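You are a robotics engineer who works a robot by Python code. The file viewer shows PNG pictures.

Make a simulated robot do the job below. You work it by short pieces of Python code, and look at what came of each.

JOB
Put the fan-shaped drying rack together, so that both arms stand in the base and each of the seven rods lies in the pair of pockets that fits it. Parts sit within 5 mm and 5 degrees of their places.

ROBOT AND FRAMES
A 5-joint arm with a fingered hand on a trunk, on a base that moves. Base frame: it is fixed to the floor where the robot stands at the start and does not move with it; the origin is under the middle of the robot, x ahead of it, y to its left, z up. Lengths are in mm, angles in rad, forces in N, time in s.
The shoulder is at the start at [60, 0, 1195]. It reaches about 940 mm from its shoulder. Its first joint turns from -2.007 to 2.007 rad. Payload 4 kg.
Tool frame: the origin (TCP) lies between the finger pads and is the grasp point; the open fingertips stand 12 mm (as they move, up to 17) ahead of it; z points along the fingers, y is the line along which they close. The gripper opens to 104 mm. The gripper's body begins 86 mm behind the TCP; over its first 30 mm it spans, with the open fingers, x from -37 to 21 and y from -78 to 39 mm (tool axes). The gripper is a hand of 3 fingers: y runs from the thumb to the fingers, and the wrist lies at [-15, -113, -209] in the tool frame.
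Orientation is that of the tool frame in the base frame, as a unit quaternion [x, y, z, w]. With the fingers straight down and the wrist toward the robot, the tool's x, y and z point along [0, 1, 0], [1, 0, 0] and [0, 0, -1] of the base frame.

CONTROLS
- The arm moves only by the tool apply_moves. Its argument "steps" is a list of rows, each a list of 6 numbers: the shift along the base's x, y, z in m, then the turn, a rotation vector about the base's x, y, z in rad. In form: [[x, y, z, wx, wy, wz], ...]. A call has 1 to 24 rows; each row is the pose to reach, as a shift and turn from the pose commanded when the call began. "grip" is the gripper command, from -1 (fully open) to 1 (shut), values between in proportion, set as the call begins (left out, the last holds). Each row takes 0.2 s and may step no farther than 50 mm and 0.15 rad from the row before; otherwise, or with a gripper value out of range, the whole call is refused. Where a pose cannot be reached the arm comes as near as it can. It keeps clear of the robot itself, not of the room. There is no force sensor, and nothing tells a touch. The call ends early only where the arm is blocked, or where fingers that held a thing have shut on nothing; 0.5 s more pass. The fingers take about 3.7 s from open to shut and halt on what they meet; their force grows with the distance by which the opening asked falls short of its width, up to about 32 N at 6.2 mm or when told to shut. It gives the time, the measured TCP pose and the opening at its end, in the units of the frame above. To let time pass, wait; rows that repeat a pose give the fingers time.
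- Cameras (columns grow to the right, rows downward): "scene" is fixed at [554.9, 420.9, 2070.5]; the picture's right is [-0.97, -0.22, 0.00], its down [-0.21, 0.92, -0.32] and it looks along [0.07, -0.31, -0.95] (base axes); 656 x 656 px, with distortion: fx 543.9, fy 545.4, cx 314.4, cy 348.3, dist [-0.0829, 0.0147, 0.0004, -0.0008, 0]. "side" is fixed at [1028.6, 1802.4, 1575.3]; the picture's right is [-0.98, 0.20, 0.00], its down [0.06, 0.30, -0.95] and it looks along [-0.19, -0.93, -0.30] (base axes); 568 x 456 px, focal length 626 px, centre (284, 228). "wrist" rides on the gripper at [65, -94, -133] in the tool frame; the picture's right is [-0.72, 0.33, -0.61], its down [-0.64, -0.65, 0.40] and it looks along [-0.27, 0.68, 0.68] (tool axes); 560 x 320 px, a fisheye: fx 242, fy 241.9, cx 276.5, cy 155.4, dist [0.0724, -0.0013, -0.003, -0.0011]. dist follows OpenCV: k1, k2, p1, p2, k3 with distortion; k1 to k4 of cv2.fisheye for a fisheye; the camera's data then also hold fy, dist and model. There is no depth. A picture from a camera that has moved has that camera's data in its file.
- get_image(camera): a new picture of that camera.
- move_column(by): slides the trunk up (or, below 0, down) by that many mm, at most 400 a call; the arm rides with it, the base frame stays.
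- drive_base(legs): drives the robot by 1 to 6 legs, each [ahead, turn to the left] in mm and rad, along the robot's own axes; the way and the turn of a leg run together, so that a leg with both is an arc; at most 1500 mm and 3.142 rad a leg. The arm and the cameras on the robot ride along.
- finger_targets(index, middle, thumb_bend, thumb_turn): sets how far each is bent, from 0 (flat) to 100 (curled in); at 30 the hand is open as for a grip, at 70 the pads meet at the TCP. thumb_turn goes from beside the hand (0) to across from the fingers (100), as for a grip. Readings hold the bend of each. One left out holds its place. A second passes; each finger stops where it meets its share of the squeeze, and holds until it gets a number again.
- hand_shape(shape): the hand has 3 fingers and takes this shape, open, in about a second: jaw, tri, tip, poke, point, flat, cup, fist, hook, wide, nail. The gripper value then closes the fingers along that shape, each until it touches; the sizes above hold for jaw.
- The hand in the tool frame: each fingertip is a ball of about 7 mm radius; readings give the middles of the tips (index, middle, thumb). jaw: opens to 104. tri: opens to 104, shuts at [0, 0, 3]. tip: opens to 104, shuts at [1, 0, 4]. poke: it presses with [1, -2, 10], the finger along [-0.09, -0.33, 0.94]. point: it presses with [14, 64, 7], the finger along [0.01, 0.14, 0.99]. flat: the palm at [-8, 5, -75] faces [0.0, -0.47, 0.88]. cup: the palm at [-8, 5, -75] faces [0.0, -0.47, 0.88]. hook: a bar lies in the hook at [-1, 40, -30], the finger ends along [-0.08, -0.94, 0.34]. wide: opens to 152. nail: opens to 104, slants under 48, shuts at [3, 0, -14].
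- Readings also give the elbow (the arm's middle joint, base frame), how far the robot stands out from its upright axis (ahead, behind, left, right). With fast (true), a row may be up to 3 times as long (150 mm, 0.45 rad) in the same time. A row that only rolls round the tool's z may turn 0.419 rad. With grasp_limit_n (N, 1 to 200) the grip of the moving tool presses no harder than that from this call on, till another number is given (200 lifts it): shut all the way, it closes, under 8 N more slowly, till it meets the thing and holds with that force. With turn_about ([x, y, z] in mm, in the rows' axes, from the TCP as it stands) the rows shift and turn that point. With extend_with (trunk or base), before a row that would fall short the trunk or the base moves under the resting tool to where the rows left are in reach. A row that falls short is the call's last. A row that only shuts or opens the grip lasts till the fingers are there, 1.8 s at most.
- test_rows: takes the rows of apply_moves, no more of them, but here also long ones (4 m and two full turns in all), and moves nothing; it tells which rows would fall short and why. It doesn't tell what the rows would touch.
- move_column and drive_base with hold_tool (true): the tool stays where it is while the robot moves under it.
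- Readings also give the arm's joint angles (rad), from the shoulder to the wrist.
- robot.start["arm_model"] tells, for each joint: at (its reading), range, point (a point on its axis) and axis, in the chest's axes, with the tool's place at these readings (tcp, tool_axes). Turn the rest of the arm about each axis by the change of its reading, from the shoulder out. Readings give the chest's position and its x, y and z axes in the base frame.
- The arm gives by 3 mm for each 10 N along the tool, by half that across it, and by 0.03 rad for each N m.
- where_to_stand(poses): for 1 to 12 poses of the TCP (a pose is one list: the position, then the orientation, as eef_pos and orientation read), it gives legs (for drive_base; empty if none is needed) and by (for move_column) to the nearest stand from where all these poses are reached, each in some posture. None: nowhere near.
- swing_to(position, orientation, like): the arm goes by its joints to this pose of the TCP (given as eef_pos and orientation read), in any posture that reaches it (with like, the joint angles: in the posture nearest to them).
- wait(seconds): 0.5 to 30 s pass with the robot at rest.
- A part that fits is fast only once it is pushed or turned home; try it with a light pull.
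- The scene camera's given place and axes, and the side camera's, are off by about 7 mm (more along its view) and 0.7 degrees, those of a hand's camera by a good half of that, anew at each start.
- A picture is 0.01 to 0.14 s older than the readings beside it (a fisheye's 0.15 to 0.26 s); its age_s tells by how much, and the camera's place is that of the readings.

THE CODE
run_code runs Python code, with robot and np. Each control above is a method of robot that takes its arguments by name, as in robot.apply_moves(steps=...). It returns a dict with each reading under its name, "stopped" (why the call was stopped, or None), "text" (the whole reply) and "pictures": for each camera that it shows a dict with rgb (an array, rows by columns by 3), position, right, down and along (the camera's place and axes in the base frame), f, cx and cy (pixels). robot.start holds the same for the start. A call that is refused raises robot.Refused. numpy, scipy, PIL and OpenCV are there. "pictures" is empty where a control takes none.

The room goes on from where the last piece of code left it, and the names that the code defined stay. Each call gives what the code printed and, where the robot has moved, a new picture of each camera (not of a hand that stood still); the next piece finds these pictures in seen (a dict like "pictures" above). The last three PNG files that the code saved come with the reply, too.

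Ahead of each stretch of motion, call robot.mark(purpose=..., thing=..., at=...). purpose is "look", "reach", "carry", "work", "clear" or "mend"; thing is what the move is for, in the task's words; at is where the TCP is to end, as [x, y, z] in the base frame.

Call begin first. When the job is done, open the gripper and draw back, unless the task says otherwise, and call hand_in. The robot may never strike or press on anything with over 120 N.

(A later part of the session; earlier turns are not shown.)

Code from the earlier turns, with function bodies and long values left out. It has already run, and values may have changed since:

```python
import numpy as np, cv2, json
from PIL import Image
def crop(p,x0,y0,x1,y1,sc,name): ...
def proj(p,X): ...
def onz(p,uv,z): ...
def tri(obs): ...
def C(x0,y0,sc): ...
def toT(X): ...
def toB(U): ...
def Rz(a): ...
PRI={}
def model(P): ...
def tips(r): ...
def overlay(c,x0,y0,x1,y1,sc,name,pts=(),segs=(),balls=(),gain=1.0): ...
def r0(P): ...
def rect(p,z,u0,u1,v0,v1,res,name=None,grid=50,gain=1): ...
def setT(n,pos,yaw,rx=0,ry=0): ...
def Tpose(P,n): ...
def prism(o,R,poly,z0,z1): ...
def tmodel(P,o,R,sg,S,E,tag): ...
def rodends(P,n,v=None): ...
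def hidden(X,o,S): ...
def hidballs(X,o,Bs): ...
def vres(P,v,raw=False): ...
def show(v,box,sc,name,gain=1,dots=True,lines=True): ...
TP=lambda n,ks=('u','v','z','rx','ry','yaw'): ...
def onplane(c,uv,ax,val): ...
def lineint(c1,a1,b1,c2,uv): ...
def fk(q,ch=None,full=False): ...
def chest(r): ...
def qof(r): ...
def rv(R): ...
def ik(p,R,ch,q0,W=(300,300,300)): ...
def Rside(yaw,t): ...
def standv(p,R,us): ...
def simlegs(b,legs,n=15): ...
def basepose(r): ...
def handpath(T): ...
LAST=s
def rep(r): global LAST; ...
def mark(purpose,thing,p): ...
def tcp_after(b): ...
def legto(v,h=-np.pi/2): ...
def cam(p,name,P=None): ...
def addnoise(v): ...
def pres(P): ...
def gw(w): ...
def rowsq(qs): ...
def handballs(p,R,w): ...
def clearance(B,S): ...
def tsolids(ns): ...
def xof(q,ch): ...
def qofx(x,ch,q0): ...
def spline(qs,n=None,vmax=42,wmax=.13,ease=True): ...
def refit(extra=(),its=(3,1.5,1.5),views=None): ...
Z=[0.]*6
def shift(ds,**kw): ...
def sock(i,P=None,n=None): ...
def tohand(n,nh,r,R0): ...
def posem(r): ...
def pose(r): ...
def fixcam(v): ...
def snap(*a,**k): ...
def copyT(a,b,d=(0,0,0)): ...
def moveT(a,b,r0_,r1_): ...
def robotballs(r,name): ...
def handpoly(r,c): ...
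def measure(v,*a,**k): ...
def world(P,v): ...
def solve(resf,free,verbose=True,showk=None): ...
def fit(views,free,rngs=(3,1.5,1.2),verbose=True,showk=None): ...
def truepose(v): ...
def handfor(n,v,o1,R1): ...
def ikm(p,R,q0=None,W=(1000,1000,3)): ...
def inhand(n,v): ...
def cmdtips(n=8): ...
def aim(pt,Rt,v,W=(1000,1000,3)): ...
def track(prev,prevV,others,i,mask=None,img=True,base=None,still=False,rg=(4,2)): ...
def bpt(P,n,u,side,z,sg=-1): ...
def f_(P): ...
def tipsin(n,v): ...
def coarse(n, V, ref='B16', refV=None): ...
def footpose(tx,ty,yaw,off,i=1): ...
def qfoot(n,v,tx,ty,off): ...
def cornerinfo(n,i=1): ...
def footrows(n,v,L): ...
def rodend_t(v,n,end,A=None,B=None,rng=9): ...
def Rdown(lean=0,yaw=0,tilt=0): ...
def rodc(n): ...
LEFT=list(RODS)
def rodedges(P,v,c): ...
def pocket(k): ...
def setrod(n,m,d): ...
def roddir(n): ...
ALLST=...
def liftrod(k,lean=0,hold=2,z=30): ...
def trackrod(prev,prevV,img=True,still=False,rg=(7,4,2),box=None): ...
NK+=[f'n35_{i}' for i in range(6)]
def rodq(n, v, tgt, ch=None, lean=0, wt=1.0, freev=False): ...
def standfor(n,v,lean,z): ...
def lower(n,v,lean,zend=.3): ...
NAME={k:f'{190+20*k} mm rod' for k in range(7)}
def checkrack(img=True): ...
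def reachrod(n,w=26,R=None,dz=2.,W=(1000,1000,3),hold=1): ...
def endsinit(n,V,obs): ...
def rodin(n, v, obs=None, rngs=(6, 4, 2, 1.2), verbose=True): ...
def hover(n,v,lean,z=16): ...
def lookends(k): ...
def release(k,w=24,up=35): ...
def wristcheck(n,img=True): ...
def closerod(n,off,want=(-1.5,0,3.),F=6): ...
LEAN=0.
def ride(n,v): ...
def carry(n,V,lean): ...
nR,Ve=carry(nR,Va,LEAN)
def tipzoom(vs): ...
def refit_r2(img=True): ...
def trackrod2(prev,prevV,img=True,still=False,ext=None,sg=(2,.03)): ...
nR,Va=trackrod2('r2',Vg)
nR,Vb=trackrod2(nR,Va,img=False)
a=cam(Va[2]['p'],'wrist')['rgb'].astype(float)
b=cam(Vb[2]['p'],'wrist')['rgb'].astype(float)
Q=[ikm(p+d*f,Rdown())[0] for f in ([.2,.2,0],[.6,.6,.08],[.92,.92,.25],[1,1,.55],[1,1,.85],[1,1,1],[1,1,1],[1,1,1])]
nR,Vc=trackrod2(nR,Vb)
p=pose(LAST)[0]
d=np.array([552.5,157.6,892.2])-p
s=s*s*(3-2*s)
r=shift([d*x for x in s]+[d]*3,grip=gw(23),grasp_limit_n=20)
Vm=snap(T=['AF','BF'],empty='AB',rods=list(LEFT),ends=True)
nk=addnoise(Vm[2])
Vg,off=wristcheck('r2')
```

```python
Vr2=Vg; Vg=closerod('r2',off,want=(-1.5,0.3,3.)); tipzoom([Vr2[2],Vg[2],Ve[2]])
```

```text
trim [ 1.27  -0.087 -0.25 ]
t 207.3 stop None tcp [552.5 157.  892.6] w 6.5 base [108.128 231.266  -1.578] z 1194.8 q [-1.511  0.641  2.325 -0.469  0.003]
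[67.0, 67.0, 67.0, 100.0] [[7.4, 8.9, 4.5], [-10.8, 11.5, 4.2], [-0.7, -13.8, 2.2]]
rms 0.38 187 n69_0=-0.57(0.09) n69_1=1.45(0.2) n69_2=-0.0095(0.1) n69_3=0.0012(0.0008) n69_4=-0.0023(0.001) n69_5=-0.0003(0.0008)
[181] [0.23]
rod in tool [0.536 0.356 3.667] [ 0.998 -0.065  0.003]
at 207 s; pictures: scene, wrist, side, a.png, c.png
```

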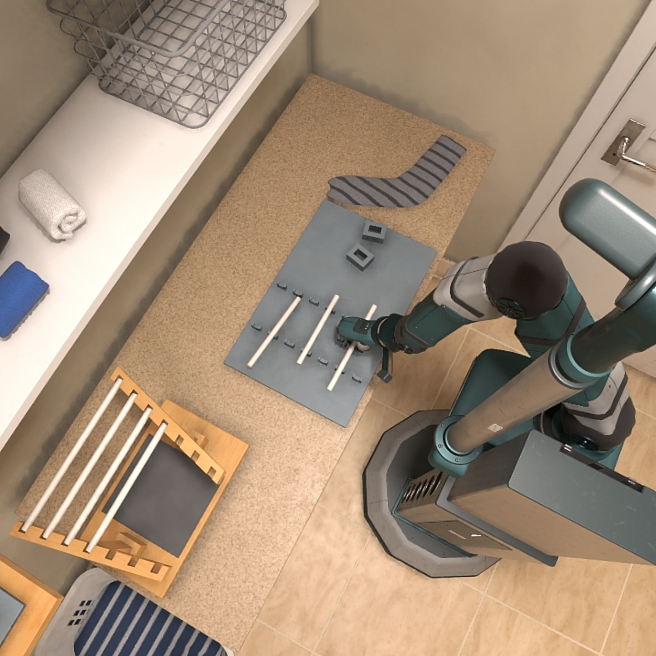

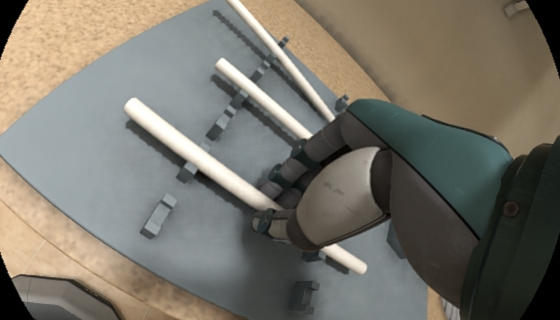

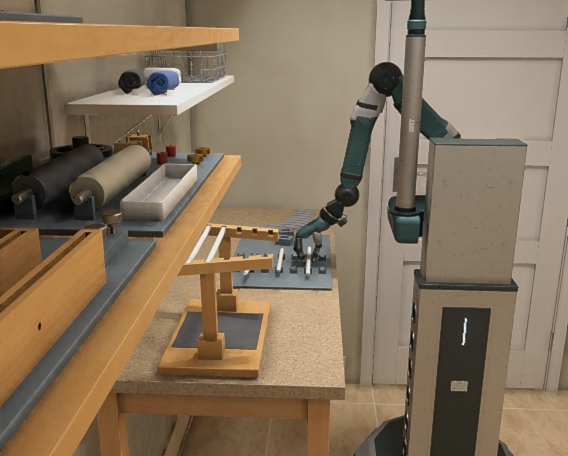

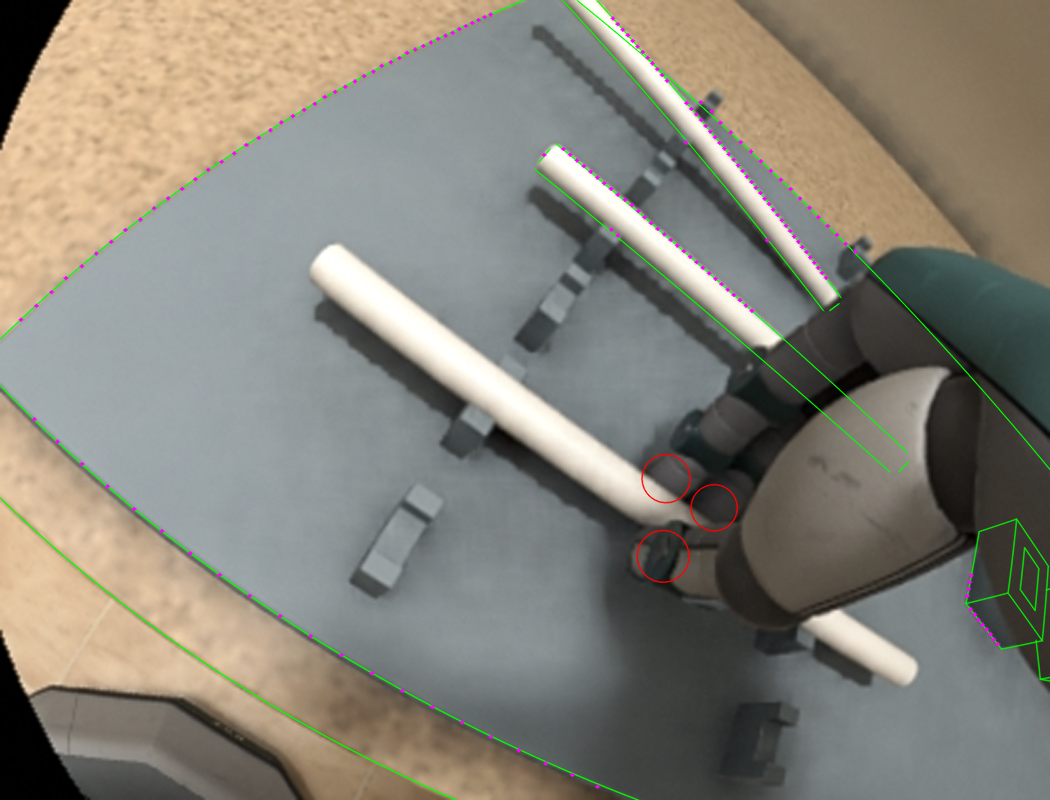

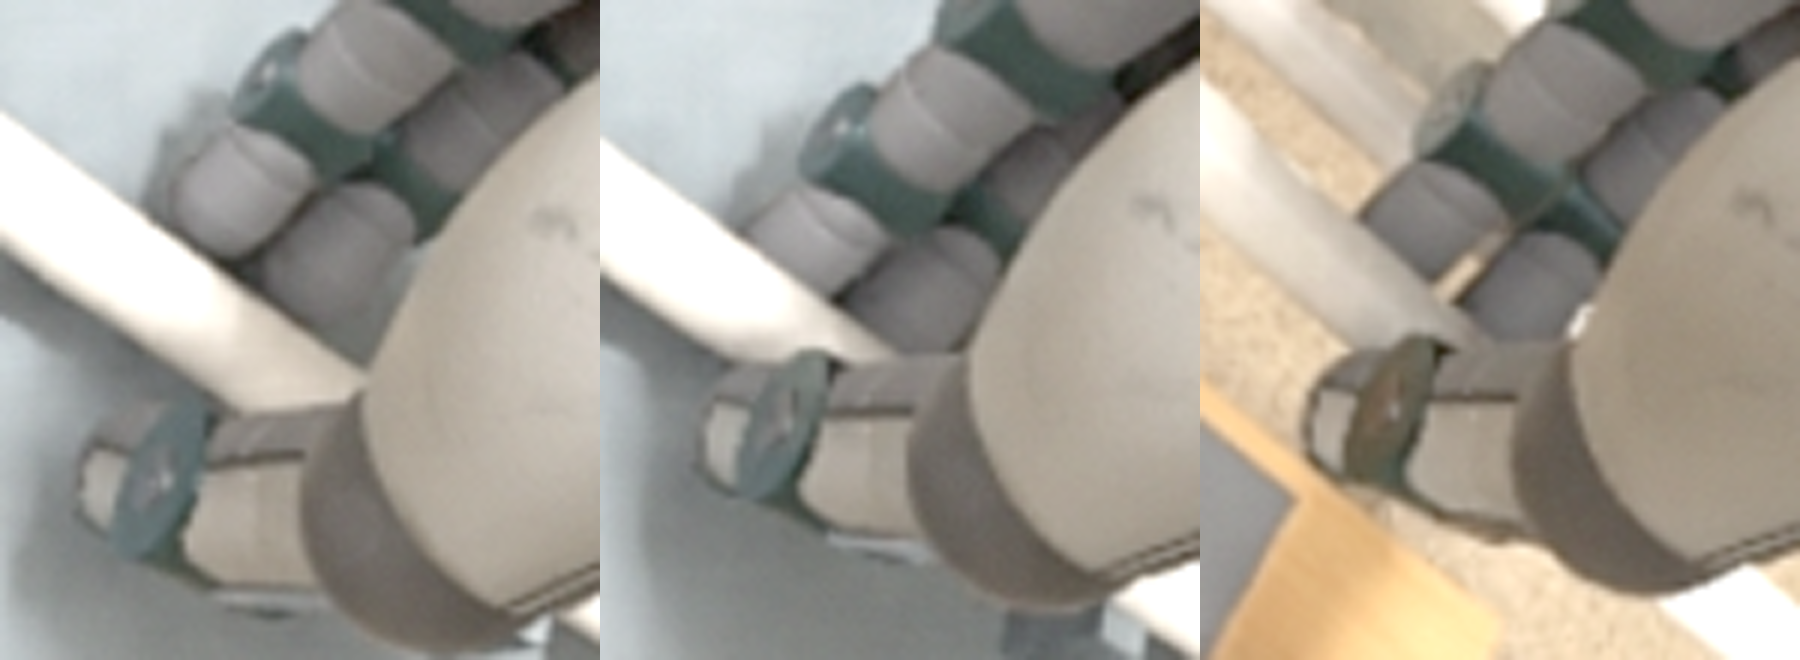

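```python
mark('carry',NAME[2],pocket(2).mean(0)+[0,0,3]); liftrod(2,LEAN,z=36,hold=2); print(LAST['fingertips'],LAST['bend'])
nR,Va=trackrod('r2',Vg); tipzoom([Vg[2],Va[2],Ve[2]])
```

```text
[-1.577  0.415  1.671  0.41  -0.   ] [ 0.  0.  0. -0.  0. -0.]
t 210.3 stop None tcp [ 719.3  186.7 1138.4] w 6.3 base [108.251 231.195  -1.578] z 1194.8 q [-1.578  0.414  1.676  0.401  0.   ]
[[7.4, 8.9, 4.5], [-10.8, 11.5, 4.2], [-0.7, -13.8, 2.2]] [68.0, 67.0, 67.0, 100.0]
rms 0.55 621 r2_21u=717.18(0.1) r2_21v=187.57(0.4) r2_21z=1134.33(0.4) r2_21a=-0.0952(0.003) r2_21b=0.0047(0.005) n70_0=-1.61(0.2) n70_1=0.94(0.3) n70_2=-0.61(0.2) n70_3=-0.0013(0.0007) n70_4=0.0016(0.0009) n70_5=-0.0015(0.0003)
[32, 5, 573] [0.09, 0.36, 0.34]
in tool [-0.042 -0.488  3.452] [ 0.995 -0.096 -0.006] ends-pockets [[8.7, -451.6, 31.0], [-12.4, -453.5, 31.9]]
at 210 s; pictures: scene, wrist, side, a.png, b.png, c.png
```

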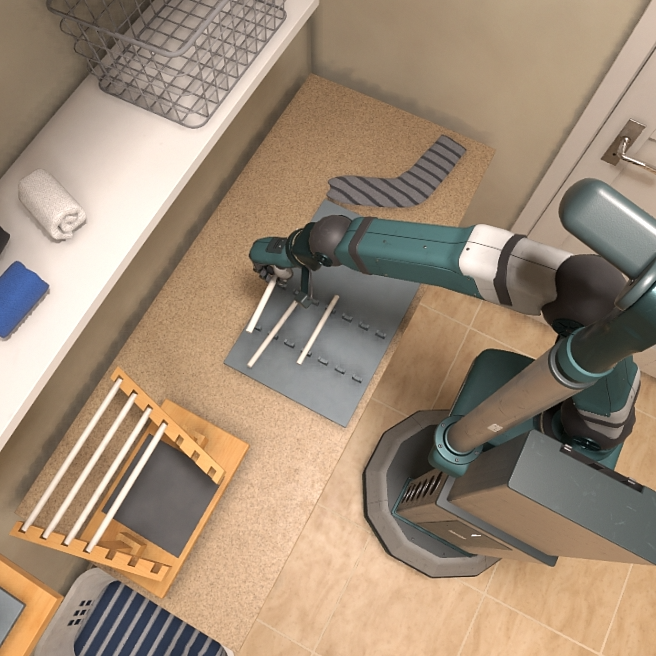

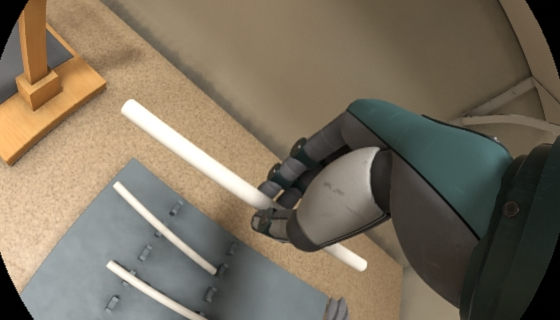

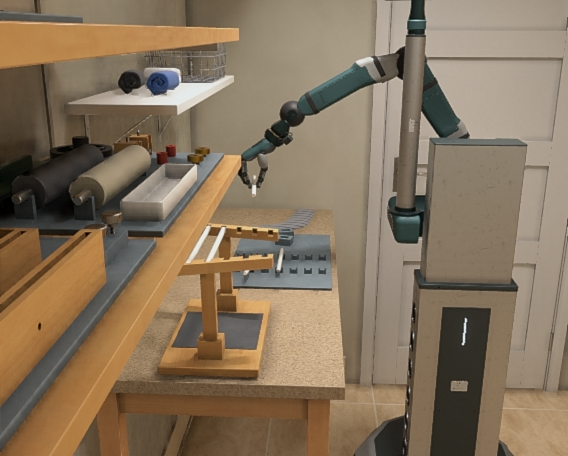

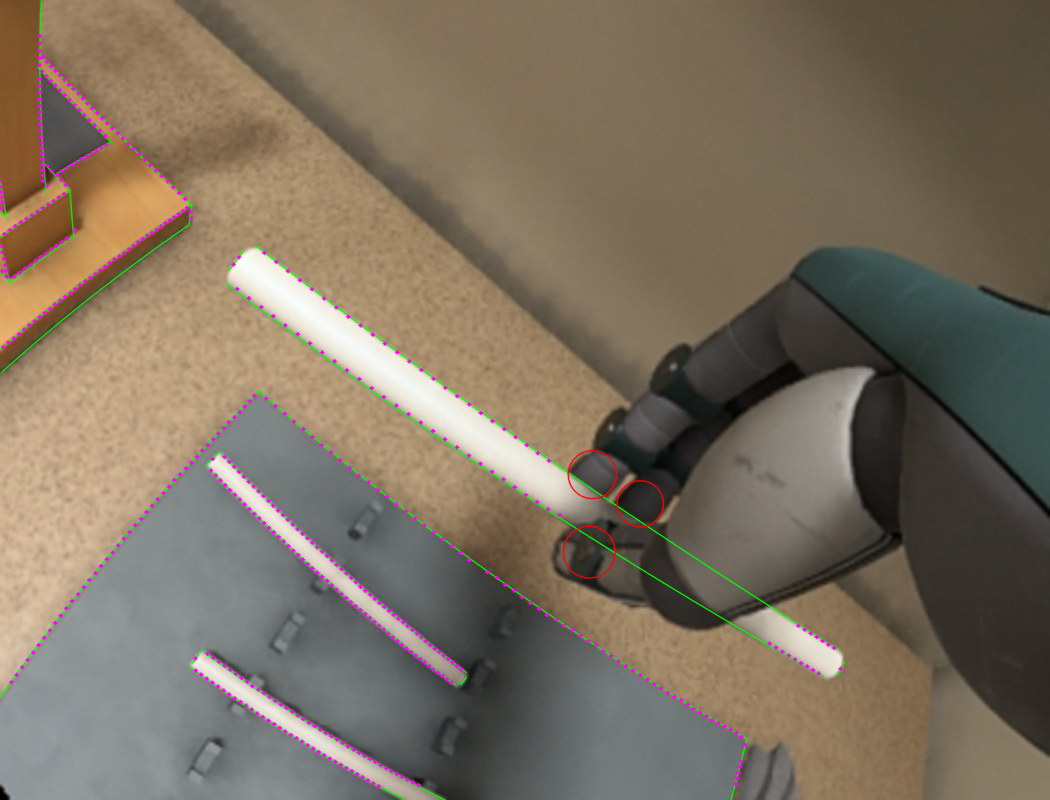

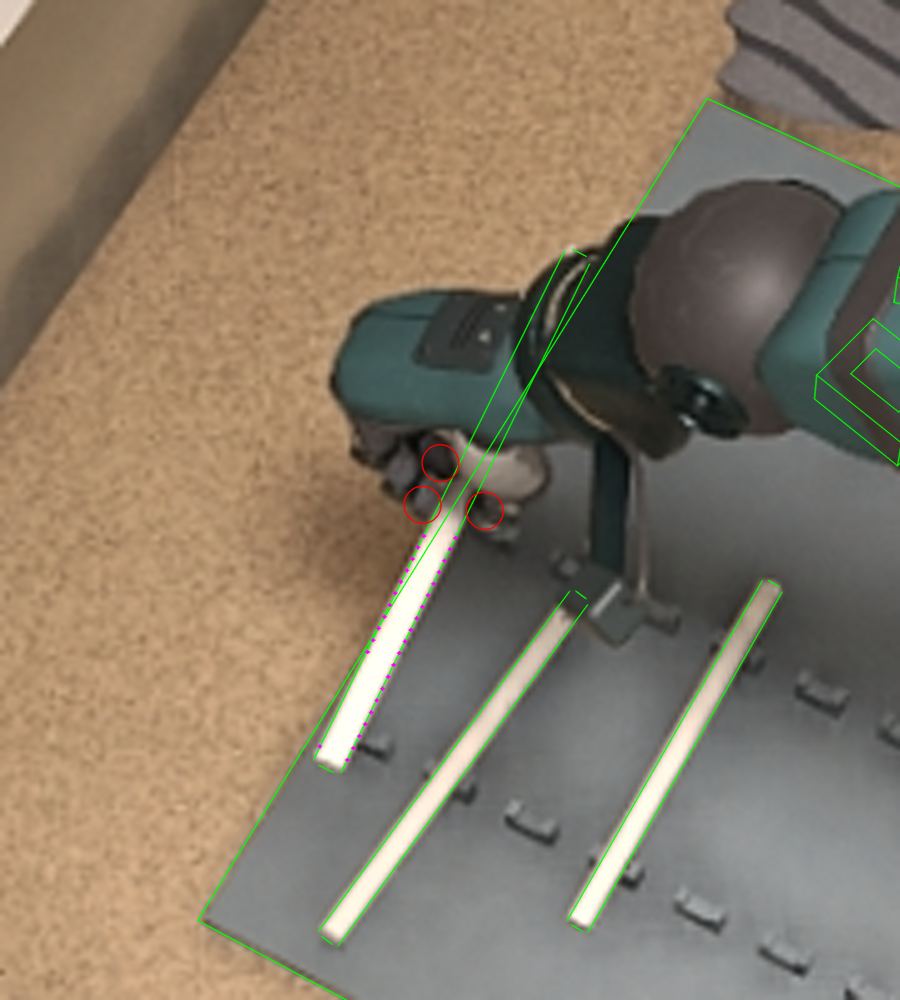

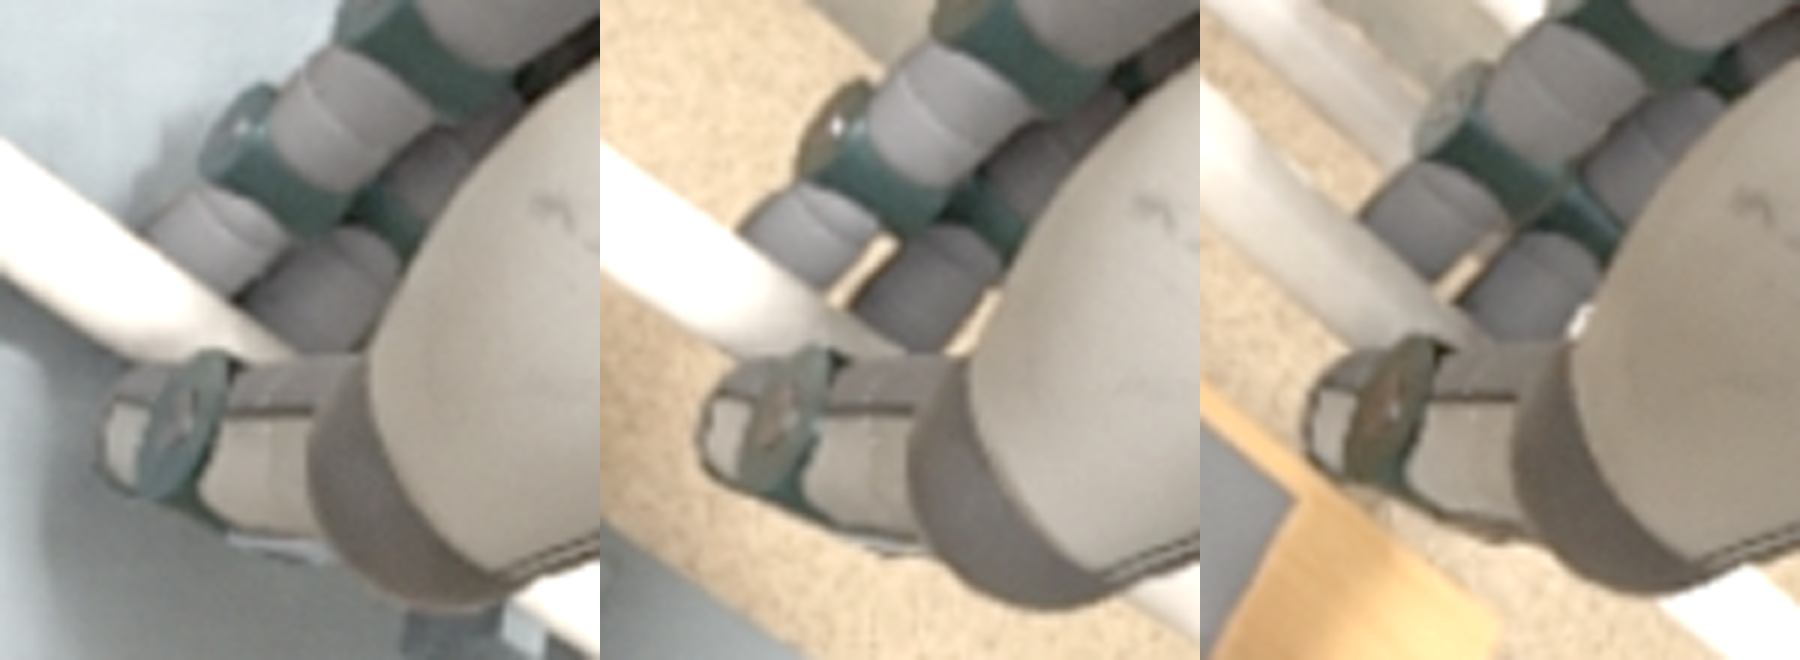

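```python
vs,_=standfor(nR,Va[2],LEAN,34); print(vs); assert vs<760
nR,Ve=carry(nR,Va,LEAN); print(LAST['fingertips'])
```

```text
743.602247914914
stand 743.602247914914
t 213.4 stop None tcp [ 724.4  694.3 1138.4] w 7.1 base [114.004 747.165  -1.591] z 1195.2 q [-1.578  0.414  1.677  0.4    0.002]
[-1.49   0.427  1.702  0.367 -0.011] [ 0.     0.     0.     0.001 -0.082  0.   ]
t 215.0 stop None tcp [ 720.   640.6 1123.4] w 7.1 base [113.952 747.359  -1.59 ] z 1195.2 q [-1.489  0.428  1.7    0.368 -0.009]
rms 0.64 907 r2_23u=718.65(0.1) r2_23v=641.03(0.2) r2_23z=1119.65(0.3) r2_23a=0.0081(0.002) r2_23b=0.0085(0.003) n71_0=-0.1838(0.03) n71_1=0.65(0.04) n71_2=-0.62(0.04) n71_3=0.0008(0.0003) n71_4=-0.0004(0.0004) n71_5=0.0009(0.0003)
[54, 13, 829] [0.15, 0.31, 0.4]
in tool [-0.272 -1.149  3.094] [ 0.996 -0.085 -0.013] ends-pockets [[-1.7, 1.4, 15.9], [0.8, 0.5, 17.6]]
[[6.5, 9.4, 4.1], [-10.8, 11.5, 4.2], [0.8, -13.6, 2.4]]
at 215 s; pictures: scene, wrist, side, a.png, b.png
```

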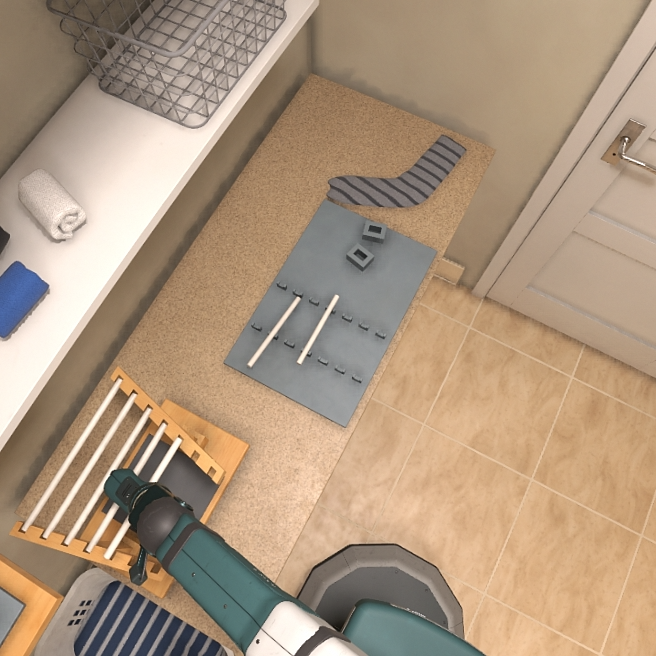

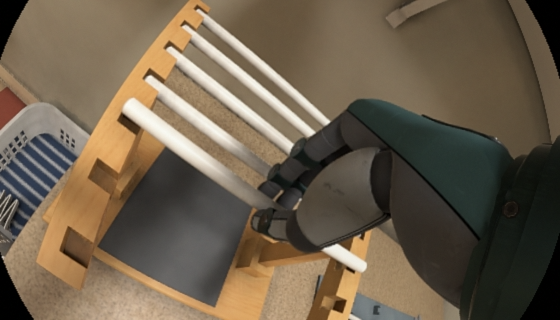

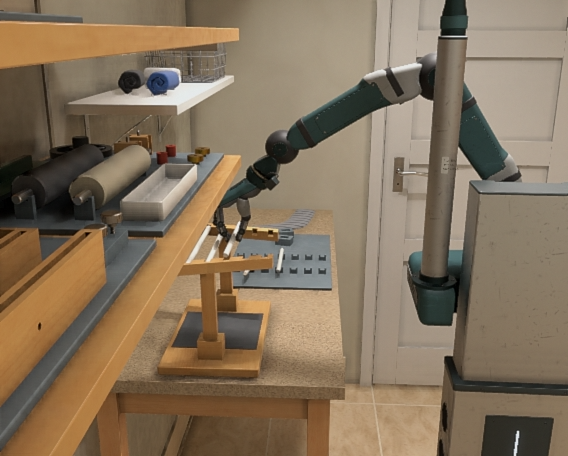

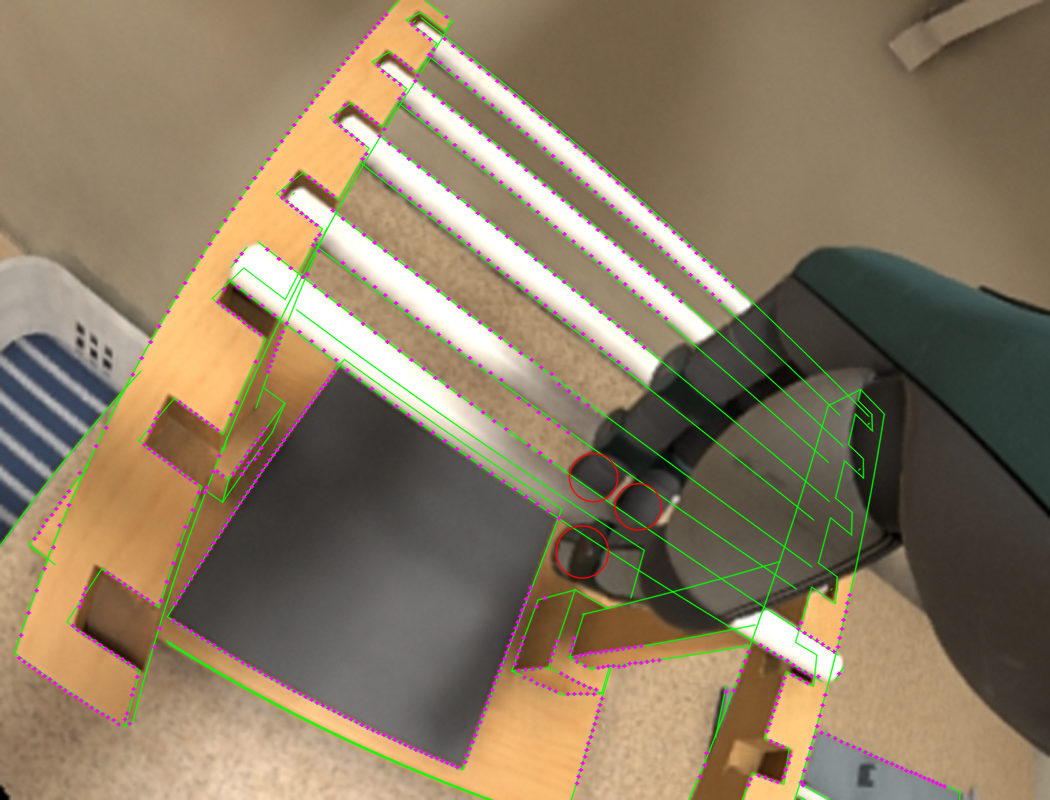

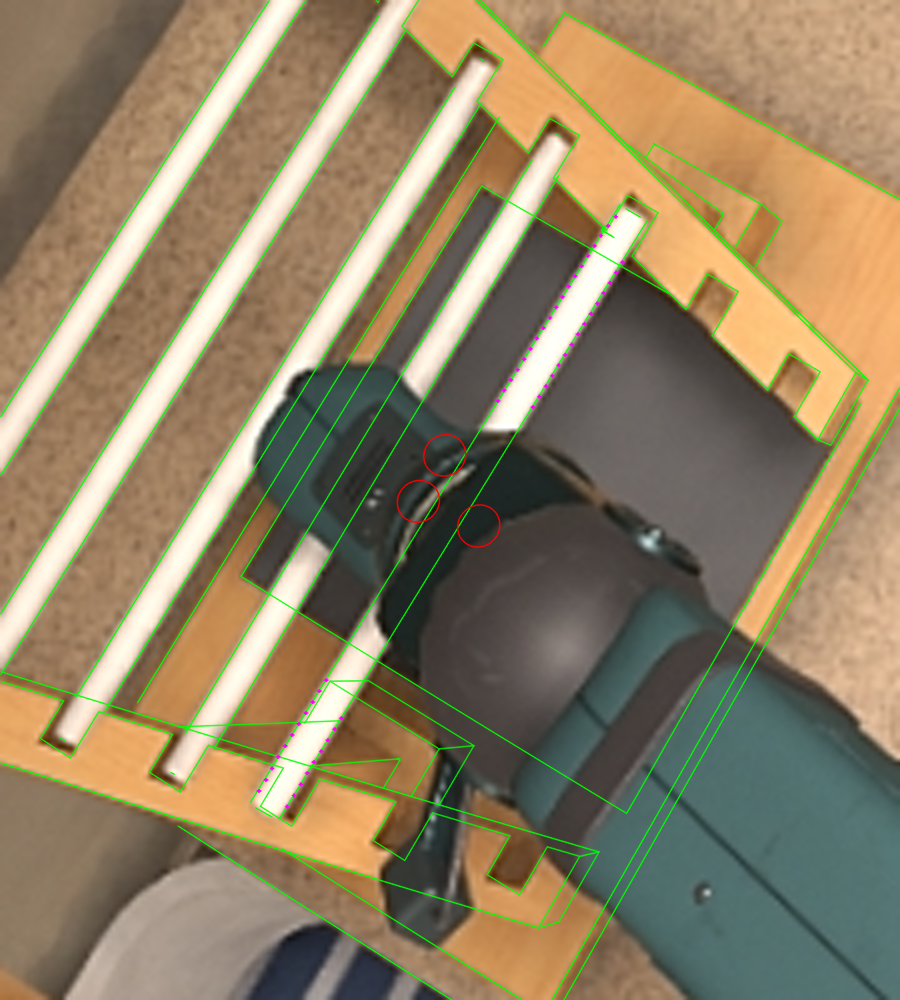

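```python
print(rodq(nR,Ve[2],pocket(2),lean=LEAN))
r=lower(nR,Ve[2],LEAN,zend=-0.3); V=lookends(2)
# plan r1
d=roddir('r1'); print(rodc('r1'),d)
for ln in (0,.15,.3):
    R=Rdown(ln,-np.arctan2(d[0],d[1]),np.arcsin(d[2])); g=rodc('r1')-R@[-1,.5,3]
    print(ln,R[:,0],standv(g,R,110))
```

```text
(array([-1.488,  0.452,  1.715,  0.329, -0.024]), array([ 0.   ,  0.   ,  0.   ,  0.001, -0.14 ,  0.   ]))
t 216.2 stop None tcp [ 720.7  640.1 1107. ] w 7.2 base [113.856 747.333  -1.59 ] z 1195.3 q [-1.489  0.45   1.719  0.321 -0.021]
[727.091 209.075 888.208] [0.059 0.99  0.132]
0 [0.059 0.99  0.132] 177.05402735410013
0.15 [0.059 0.99  0.132] 206.09765529476147
0.3 [0.059 0.99  0.132] 227.62065075458685
at 216 s; pictures: scene, wrist, side, c.png
```

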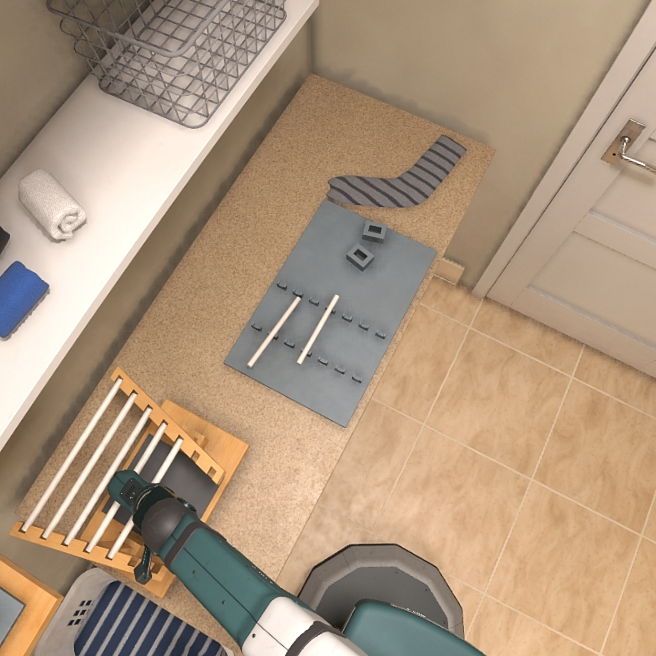

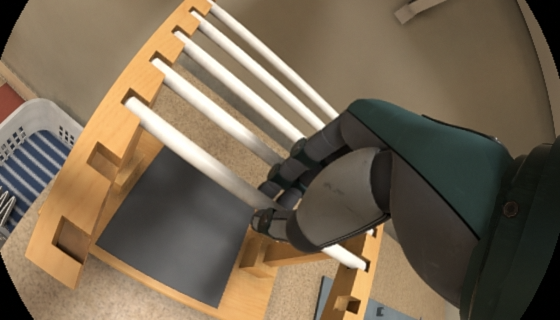

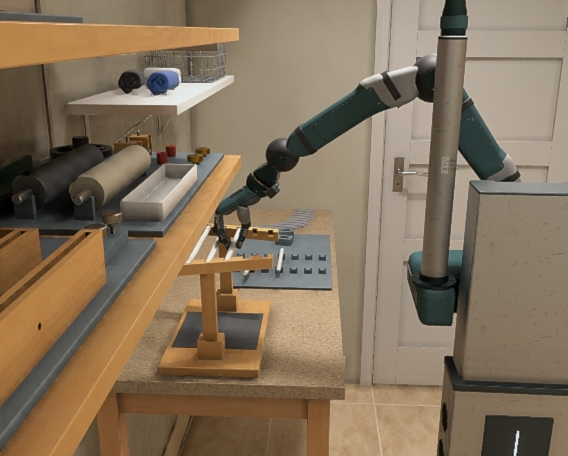

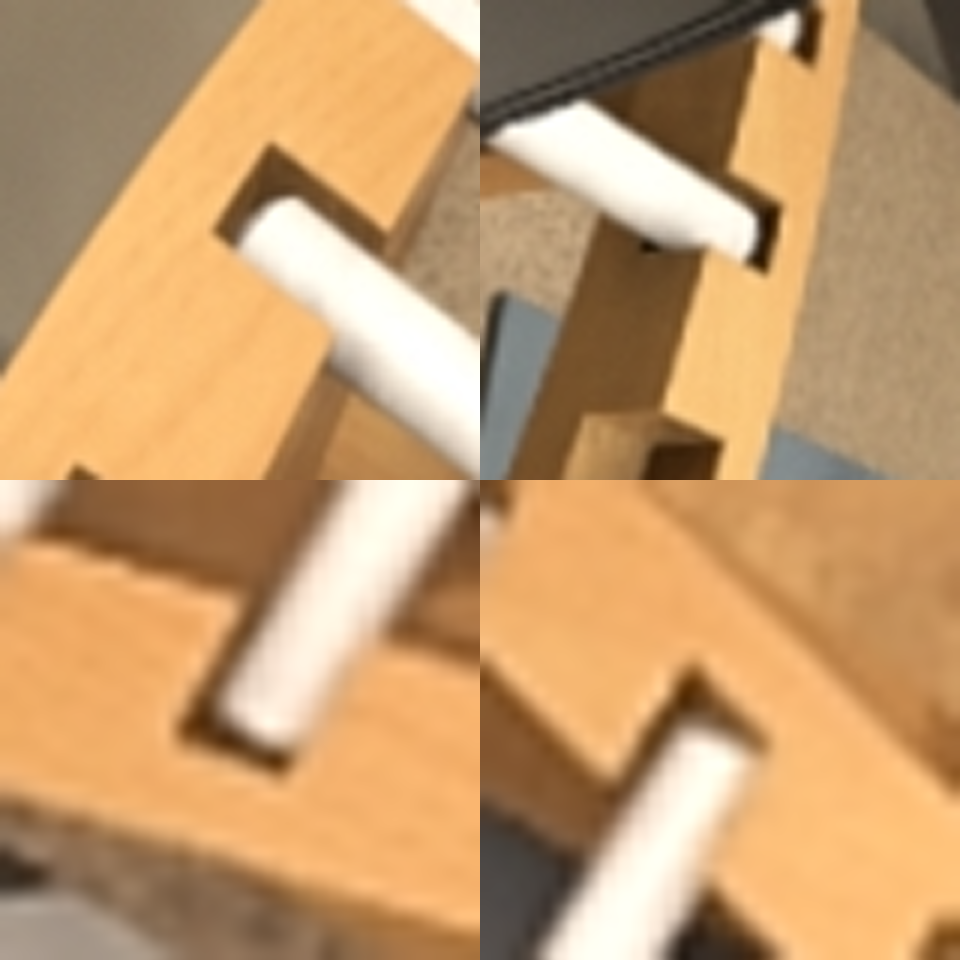

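```python
def drawrests(v,box,sc,fn,vv=(213,221),zs=(867.5,888.8),hw=12):
    c=cam(v['p'],v['n']);x0,y0,x1,y1=box;im=cv2.resize(np.ascontiguousarray(c['rgb'][y0:y1,x0:x1]),None,fx=sc,fy=sc,interpolation=cv2.INTER_CUBIC)
    dp=(truepose(v)[0]-pose(v['r'])[0]) if v['n']=='wrist' else np.zeros(3)
    for u in 507.7+44*np.arange(7):
        for dv in (0,-120):
            for z in zs:
                X=np.array([[u-hw,vv[0]+dv,z],[u+hw,vv[0]+dv,z],[u+hw,vv[1]+dv,z],[u-hw,vv[1]+dv,z]])-dp
                q=(proj(c,X)-[x0,y0]+.5)*sc-.5
                cv2.polylines(im,[q.round().astype(np.int32)],True,(0,255,0) if z>880 else (255,0,0),1)
    Image.fromarray(im).save(fn)
drawrests(Va[2],(100,180,250,310),7,'a.png'); drawrests(Ve[0],(245,275,335,365),11,'b.png'); drawrests(Vr2[2],(130,30,300,245),5,'c.png')
```

```text
at 216 s; pictures: a.png, b.png, c.png
```

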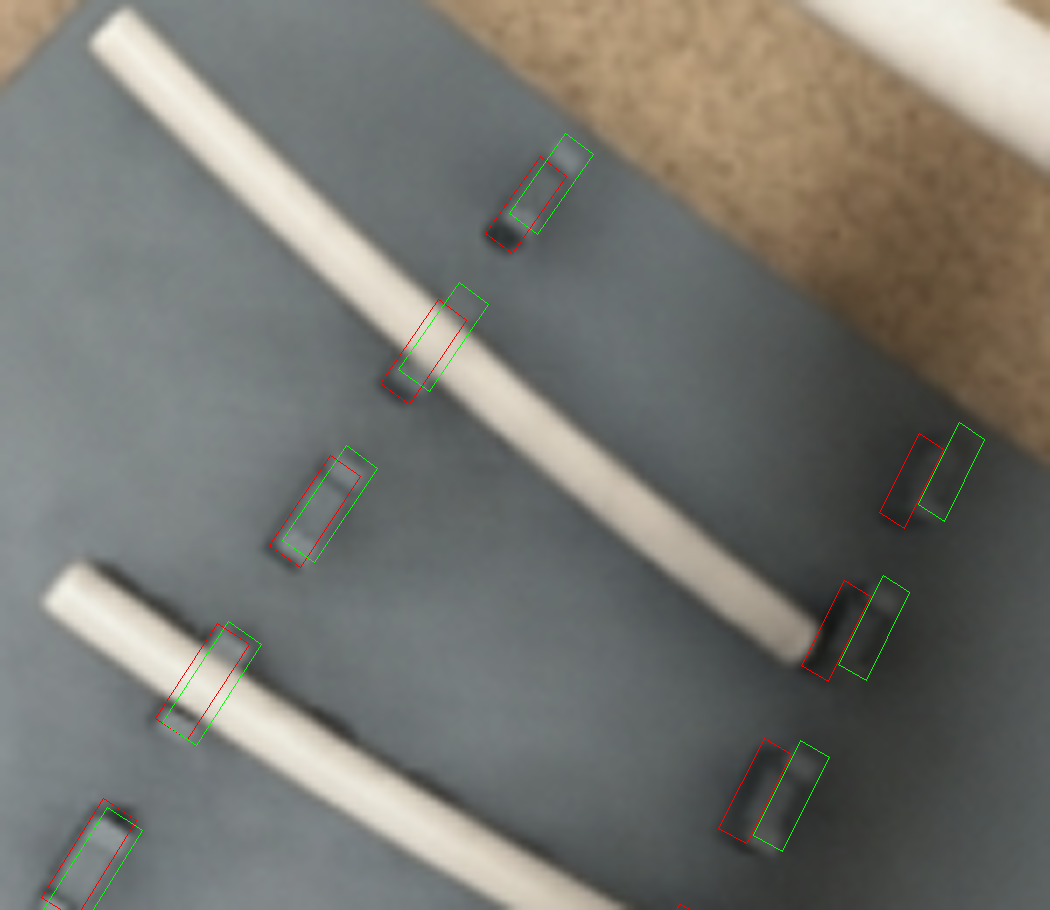

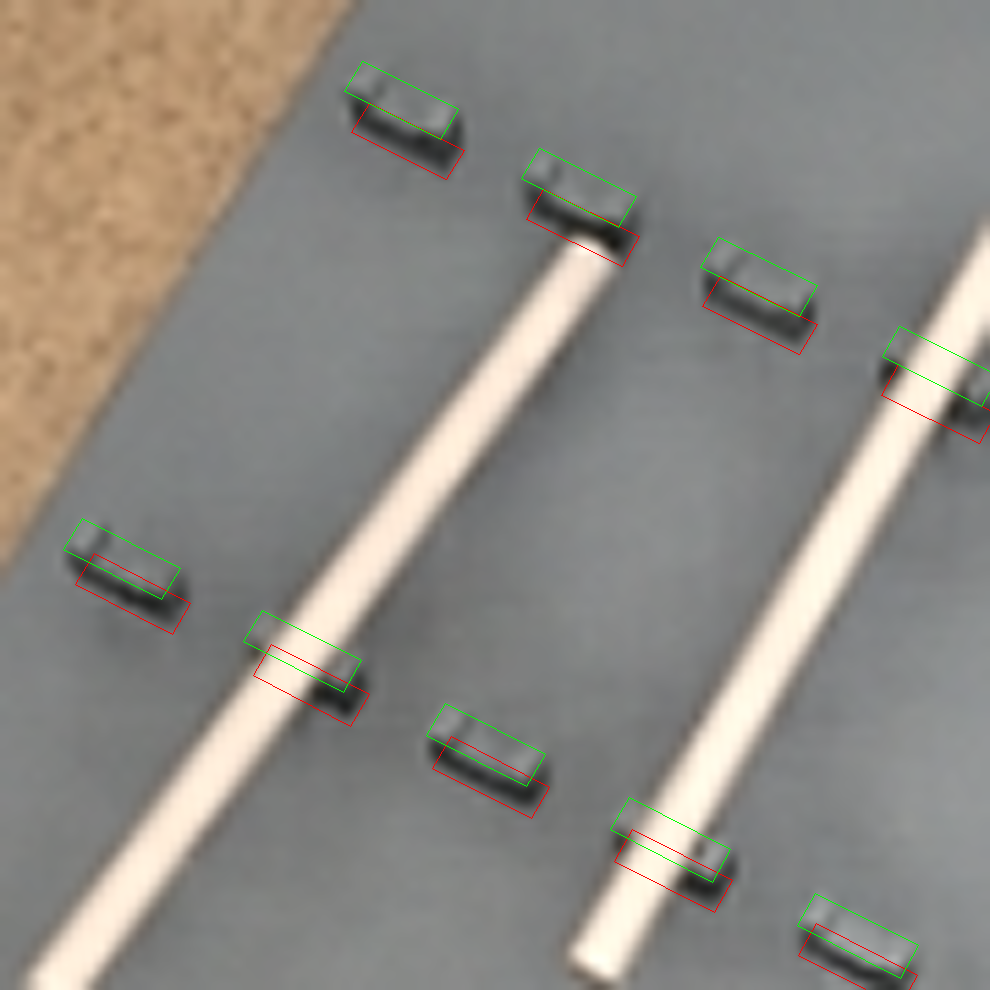

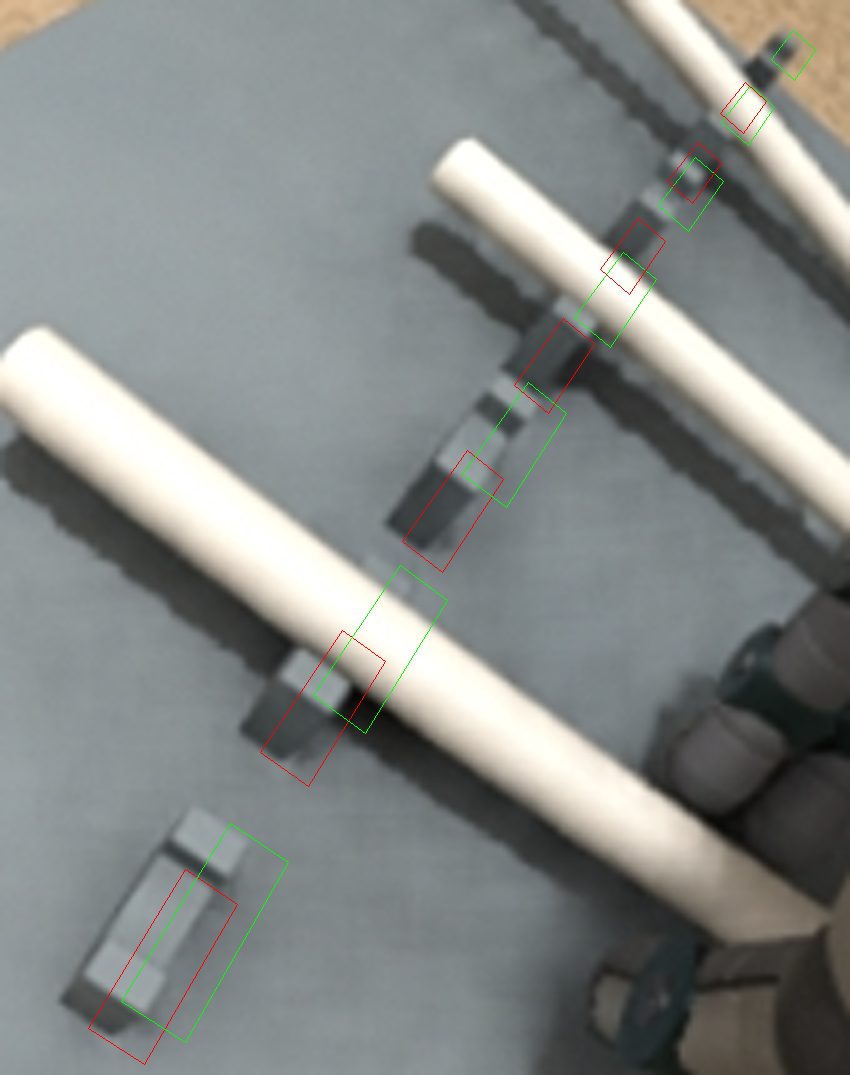

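```python
d=roddir('r1'); R1g=Rdown(0,-np.arctan2(d[0],d[1]),np.arcsin(d[2])); g=rodc('r1')-R1g@[14,.5,3]; vs=standv(g,R1g,111); print(g,vs)
release(2)
mark('reach',NAME[1],g); rep(robot.drive_base(legs=[legto(vs)])); V=checkrack()
print(ikm(g,R1g,W=(1000,1000,3)))
```

```text
[725.738 194.858 889.338] 162.42616046825722
t 217.8 stop None tcp [ 719.2  641.  1106.8] w 24.0 base [113.519 748.588  -1.59 ] z 1195.2 q [-1.489  0.45   1.719  0.325 -0.03 ]
[[5.7, 19.1, 4.4], [-11.2, 18.2, 3.8], [0.4, -20.2, 2.7]]
t 219.0 stop None tcp [ 719.6  640.7 1141.8] w 24.8 base [114.106 748.331  -1.59 ] z 1195.1 q [-1.489  0.405  1.677  0.415 -0.031]
t 222.7 stop None tcp [ 715.8   60.6 1140. ] w 24.8 base [108.288 156.872  -1.57 ] z 1194.3 q [-1.487  0.407  1.677  0.414 -0.031]
rms 0.42 927 AFu=756.17(0.3) AFv=765.41(0.4) AFz=885.90(0.1) AFrx=-0.0007(0.002) AFry=0.0103(0.001) AFyaw=0.0011(0.001) BFu=756.84(0.3) BFv=514.58(0.6) BFz=885.56(0.2) BFrx=-0.0012(0.003) BFry=0.0108(0.002) BFyaw=0.0031(0.001)
[720, 207] [0.2, 0.22]
r6F du [-0.7 -0.8] dv -0.1 len 308.7
r5F du [-0.2 -0.4] dv 0.4 len 289.2
r4F du [-0.  -0.2] dv 0.3 len 269.4
r3F du [0.2 0.1] dv 1.0 len 249.6
r2F du [-0.6  0. ] dv 0.4 len 229.7
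(array([-1.691,  0.896,  1.695, -0.106,  0.217]), array([ 0.   , -0.   , -0.   ,  0.   ,  0.   ,  0.009]))
at 223 s; pictures: scene, wrist, side, c.png
```

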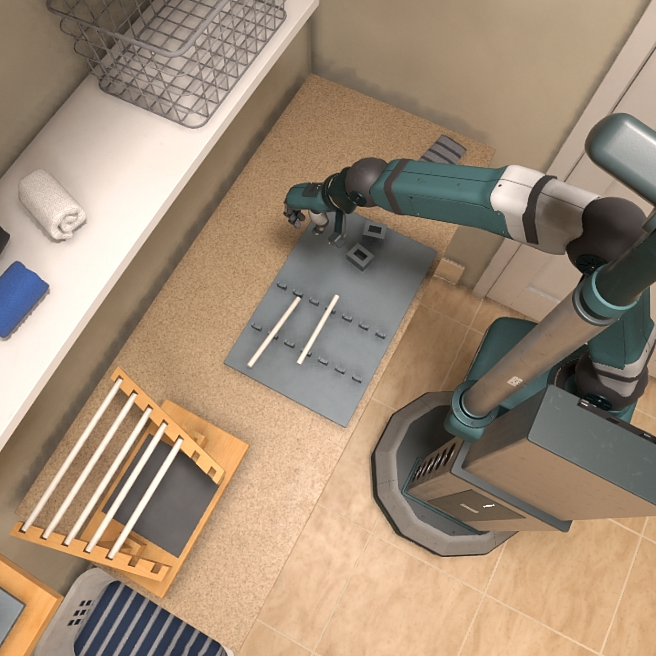

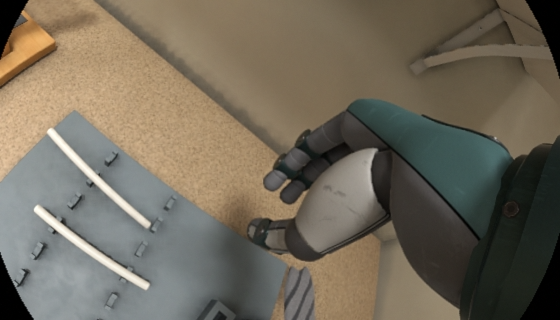

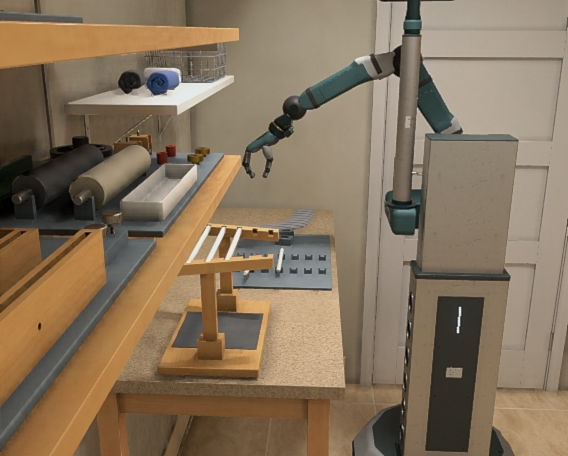

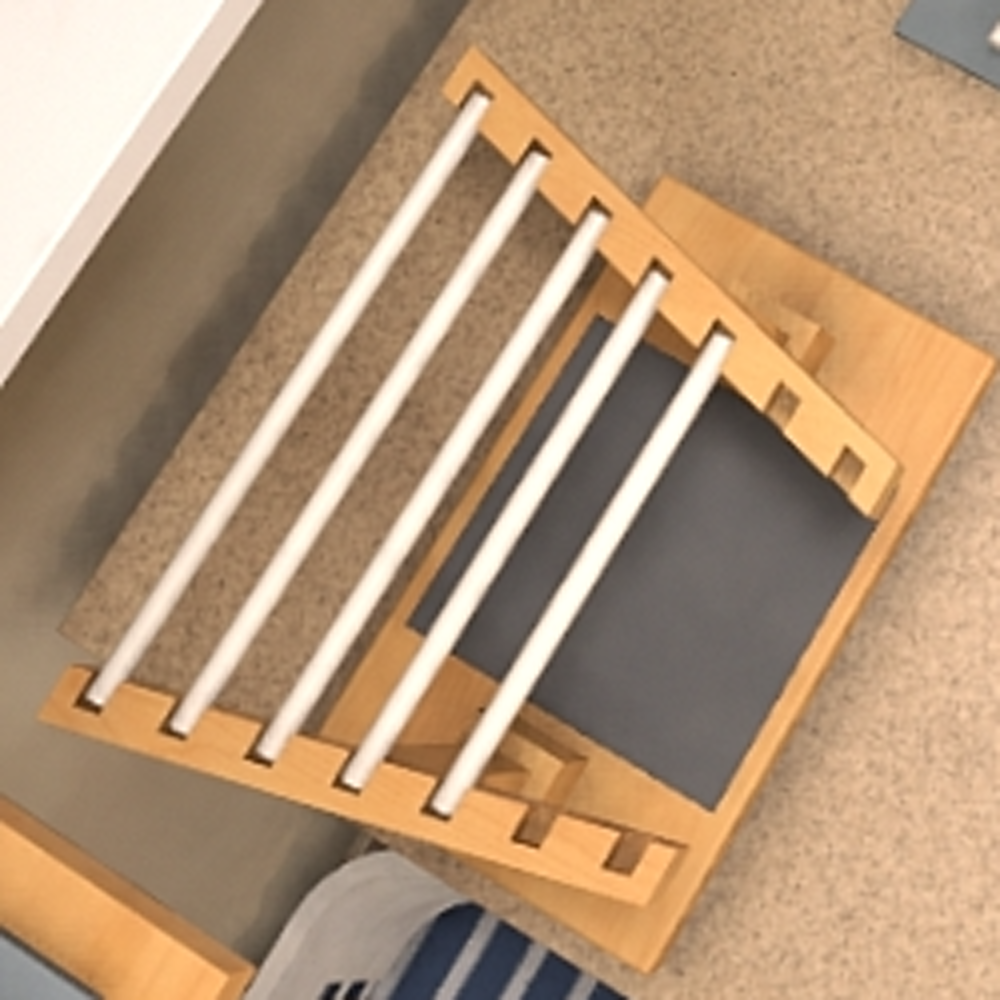

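```python
def reachrod2(n,R,t,w=24,W=(1000,1000,3),hold=2):
    g=rodc(n)-R@t;qg,e=ikm(g,R,W=W);p=pose(LAST)[0];print('target',g,qg,e);a=-R[:,2]
    q1,_=ikm(g+a*22,R,qg,W=W);q0,_=ikm(g+(p-g)*[.2,.2,0]+[0,0,max(55,(p-g)[2]*.35)],R,qg,W=W)
    Q=list(spline([q0,q1],vmax=44))+[ikm(g+a*z,R,qg,W=W)[0] for z in[11,4,0]+[0]*hold]
    r=rep(robot.apply_moves(steps=rowsq(Q),grip=gw(w)));p,R=pose(r);return R.T@(rodc(n)-p)
off=reachrod2('r1',R1g,[14.5,.5,3]); print(off,LAST['fingertips']); Vg,off=wristcheck('r1')
```

```text
target [725.708 194.363 889.272] [-1.69   0.896  1.695 -0.107  0.217] [ 0.    -0.    -0.     0.     0.     0.008]
t 225.3 stop None tcp [726.1 195.2 890. ] w 24.8 base [108.255 157.381  -1.57 ] z 1194.3 q [-1.691  0.895  1.693 -0.103  0.222]
[13.561  0.244  3.653] [[5.7, 19.1, 4.4], [-11.2, 18.6, 3.7], [0.4, -20.2, 2.7]]
rms 0.52 158 n72_0=-1.64(0.06) n72_1=0.38(0.08) n72_2=1.24(0.1) n72_3=0.0014(0.0007) n72_4=-0.0015(0.001) n72_5=0.0006(0.0008)
[152] [0.28]
rod in tool [13.099  1.912  4.861] [1.    0.005 0.004]
at 225 s; pictures: scene, wrist, side, a.png
```

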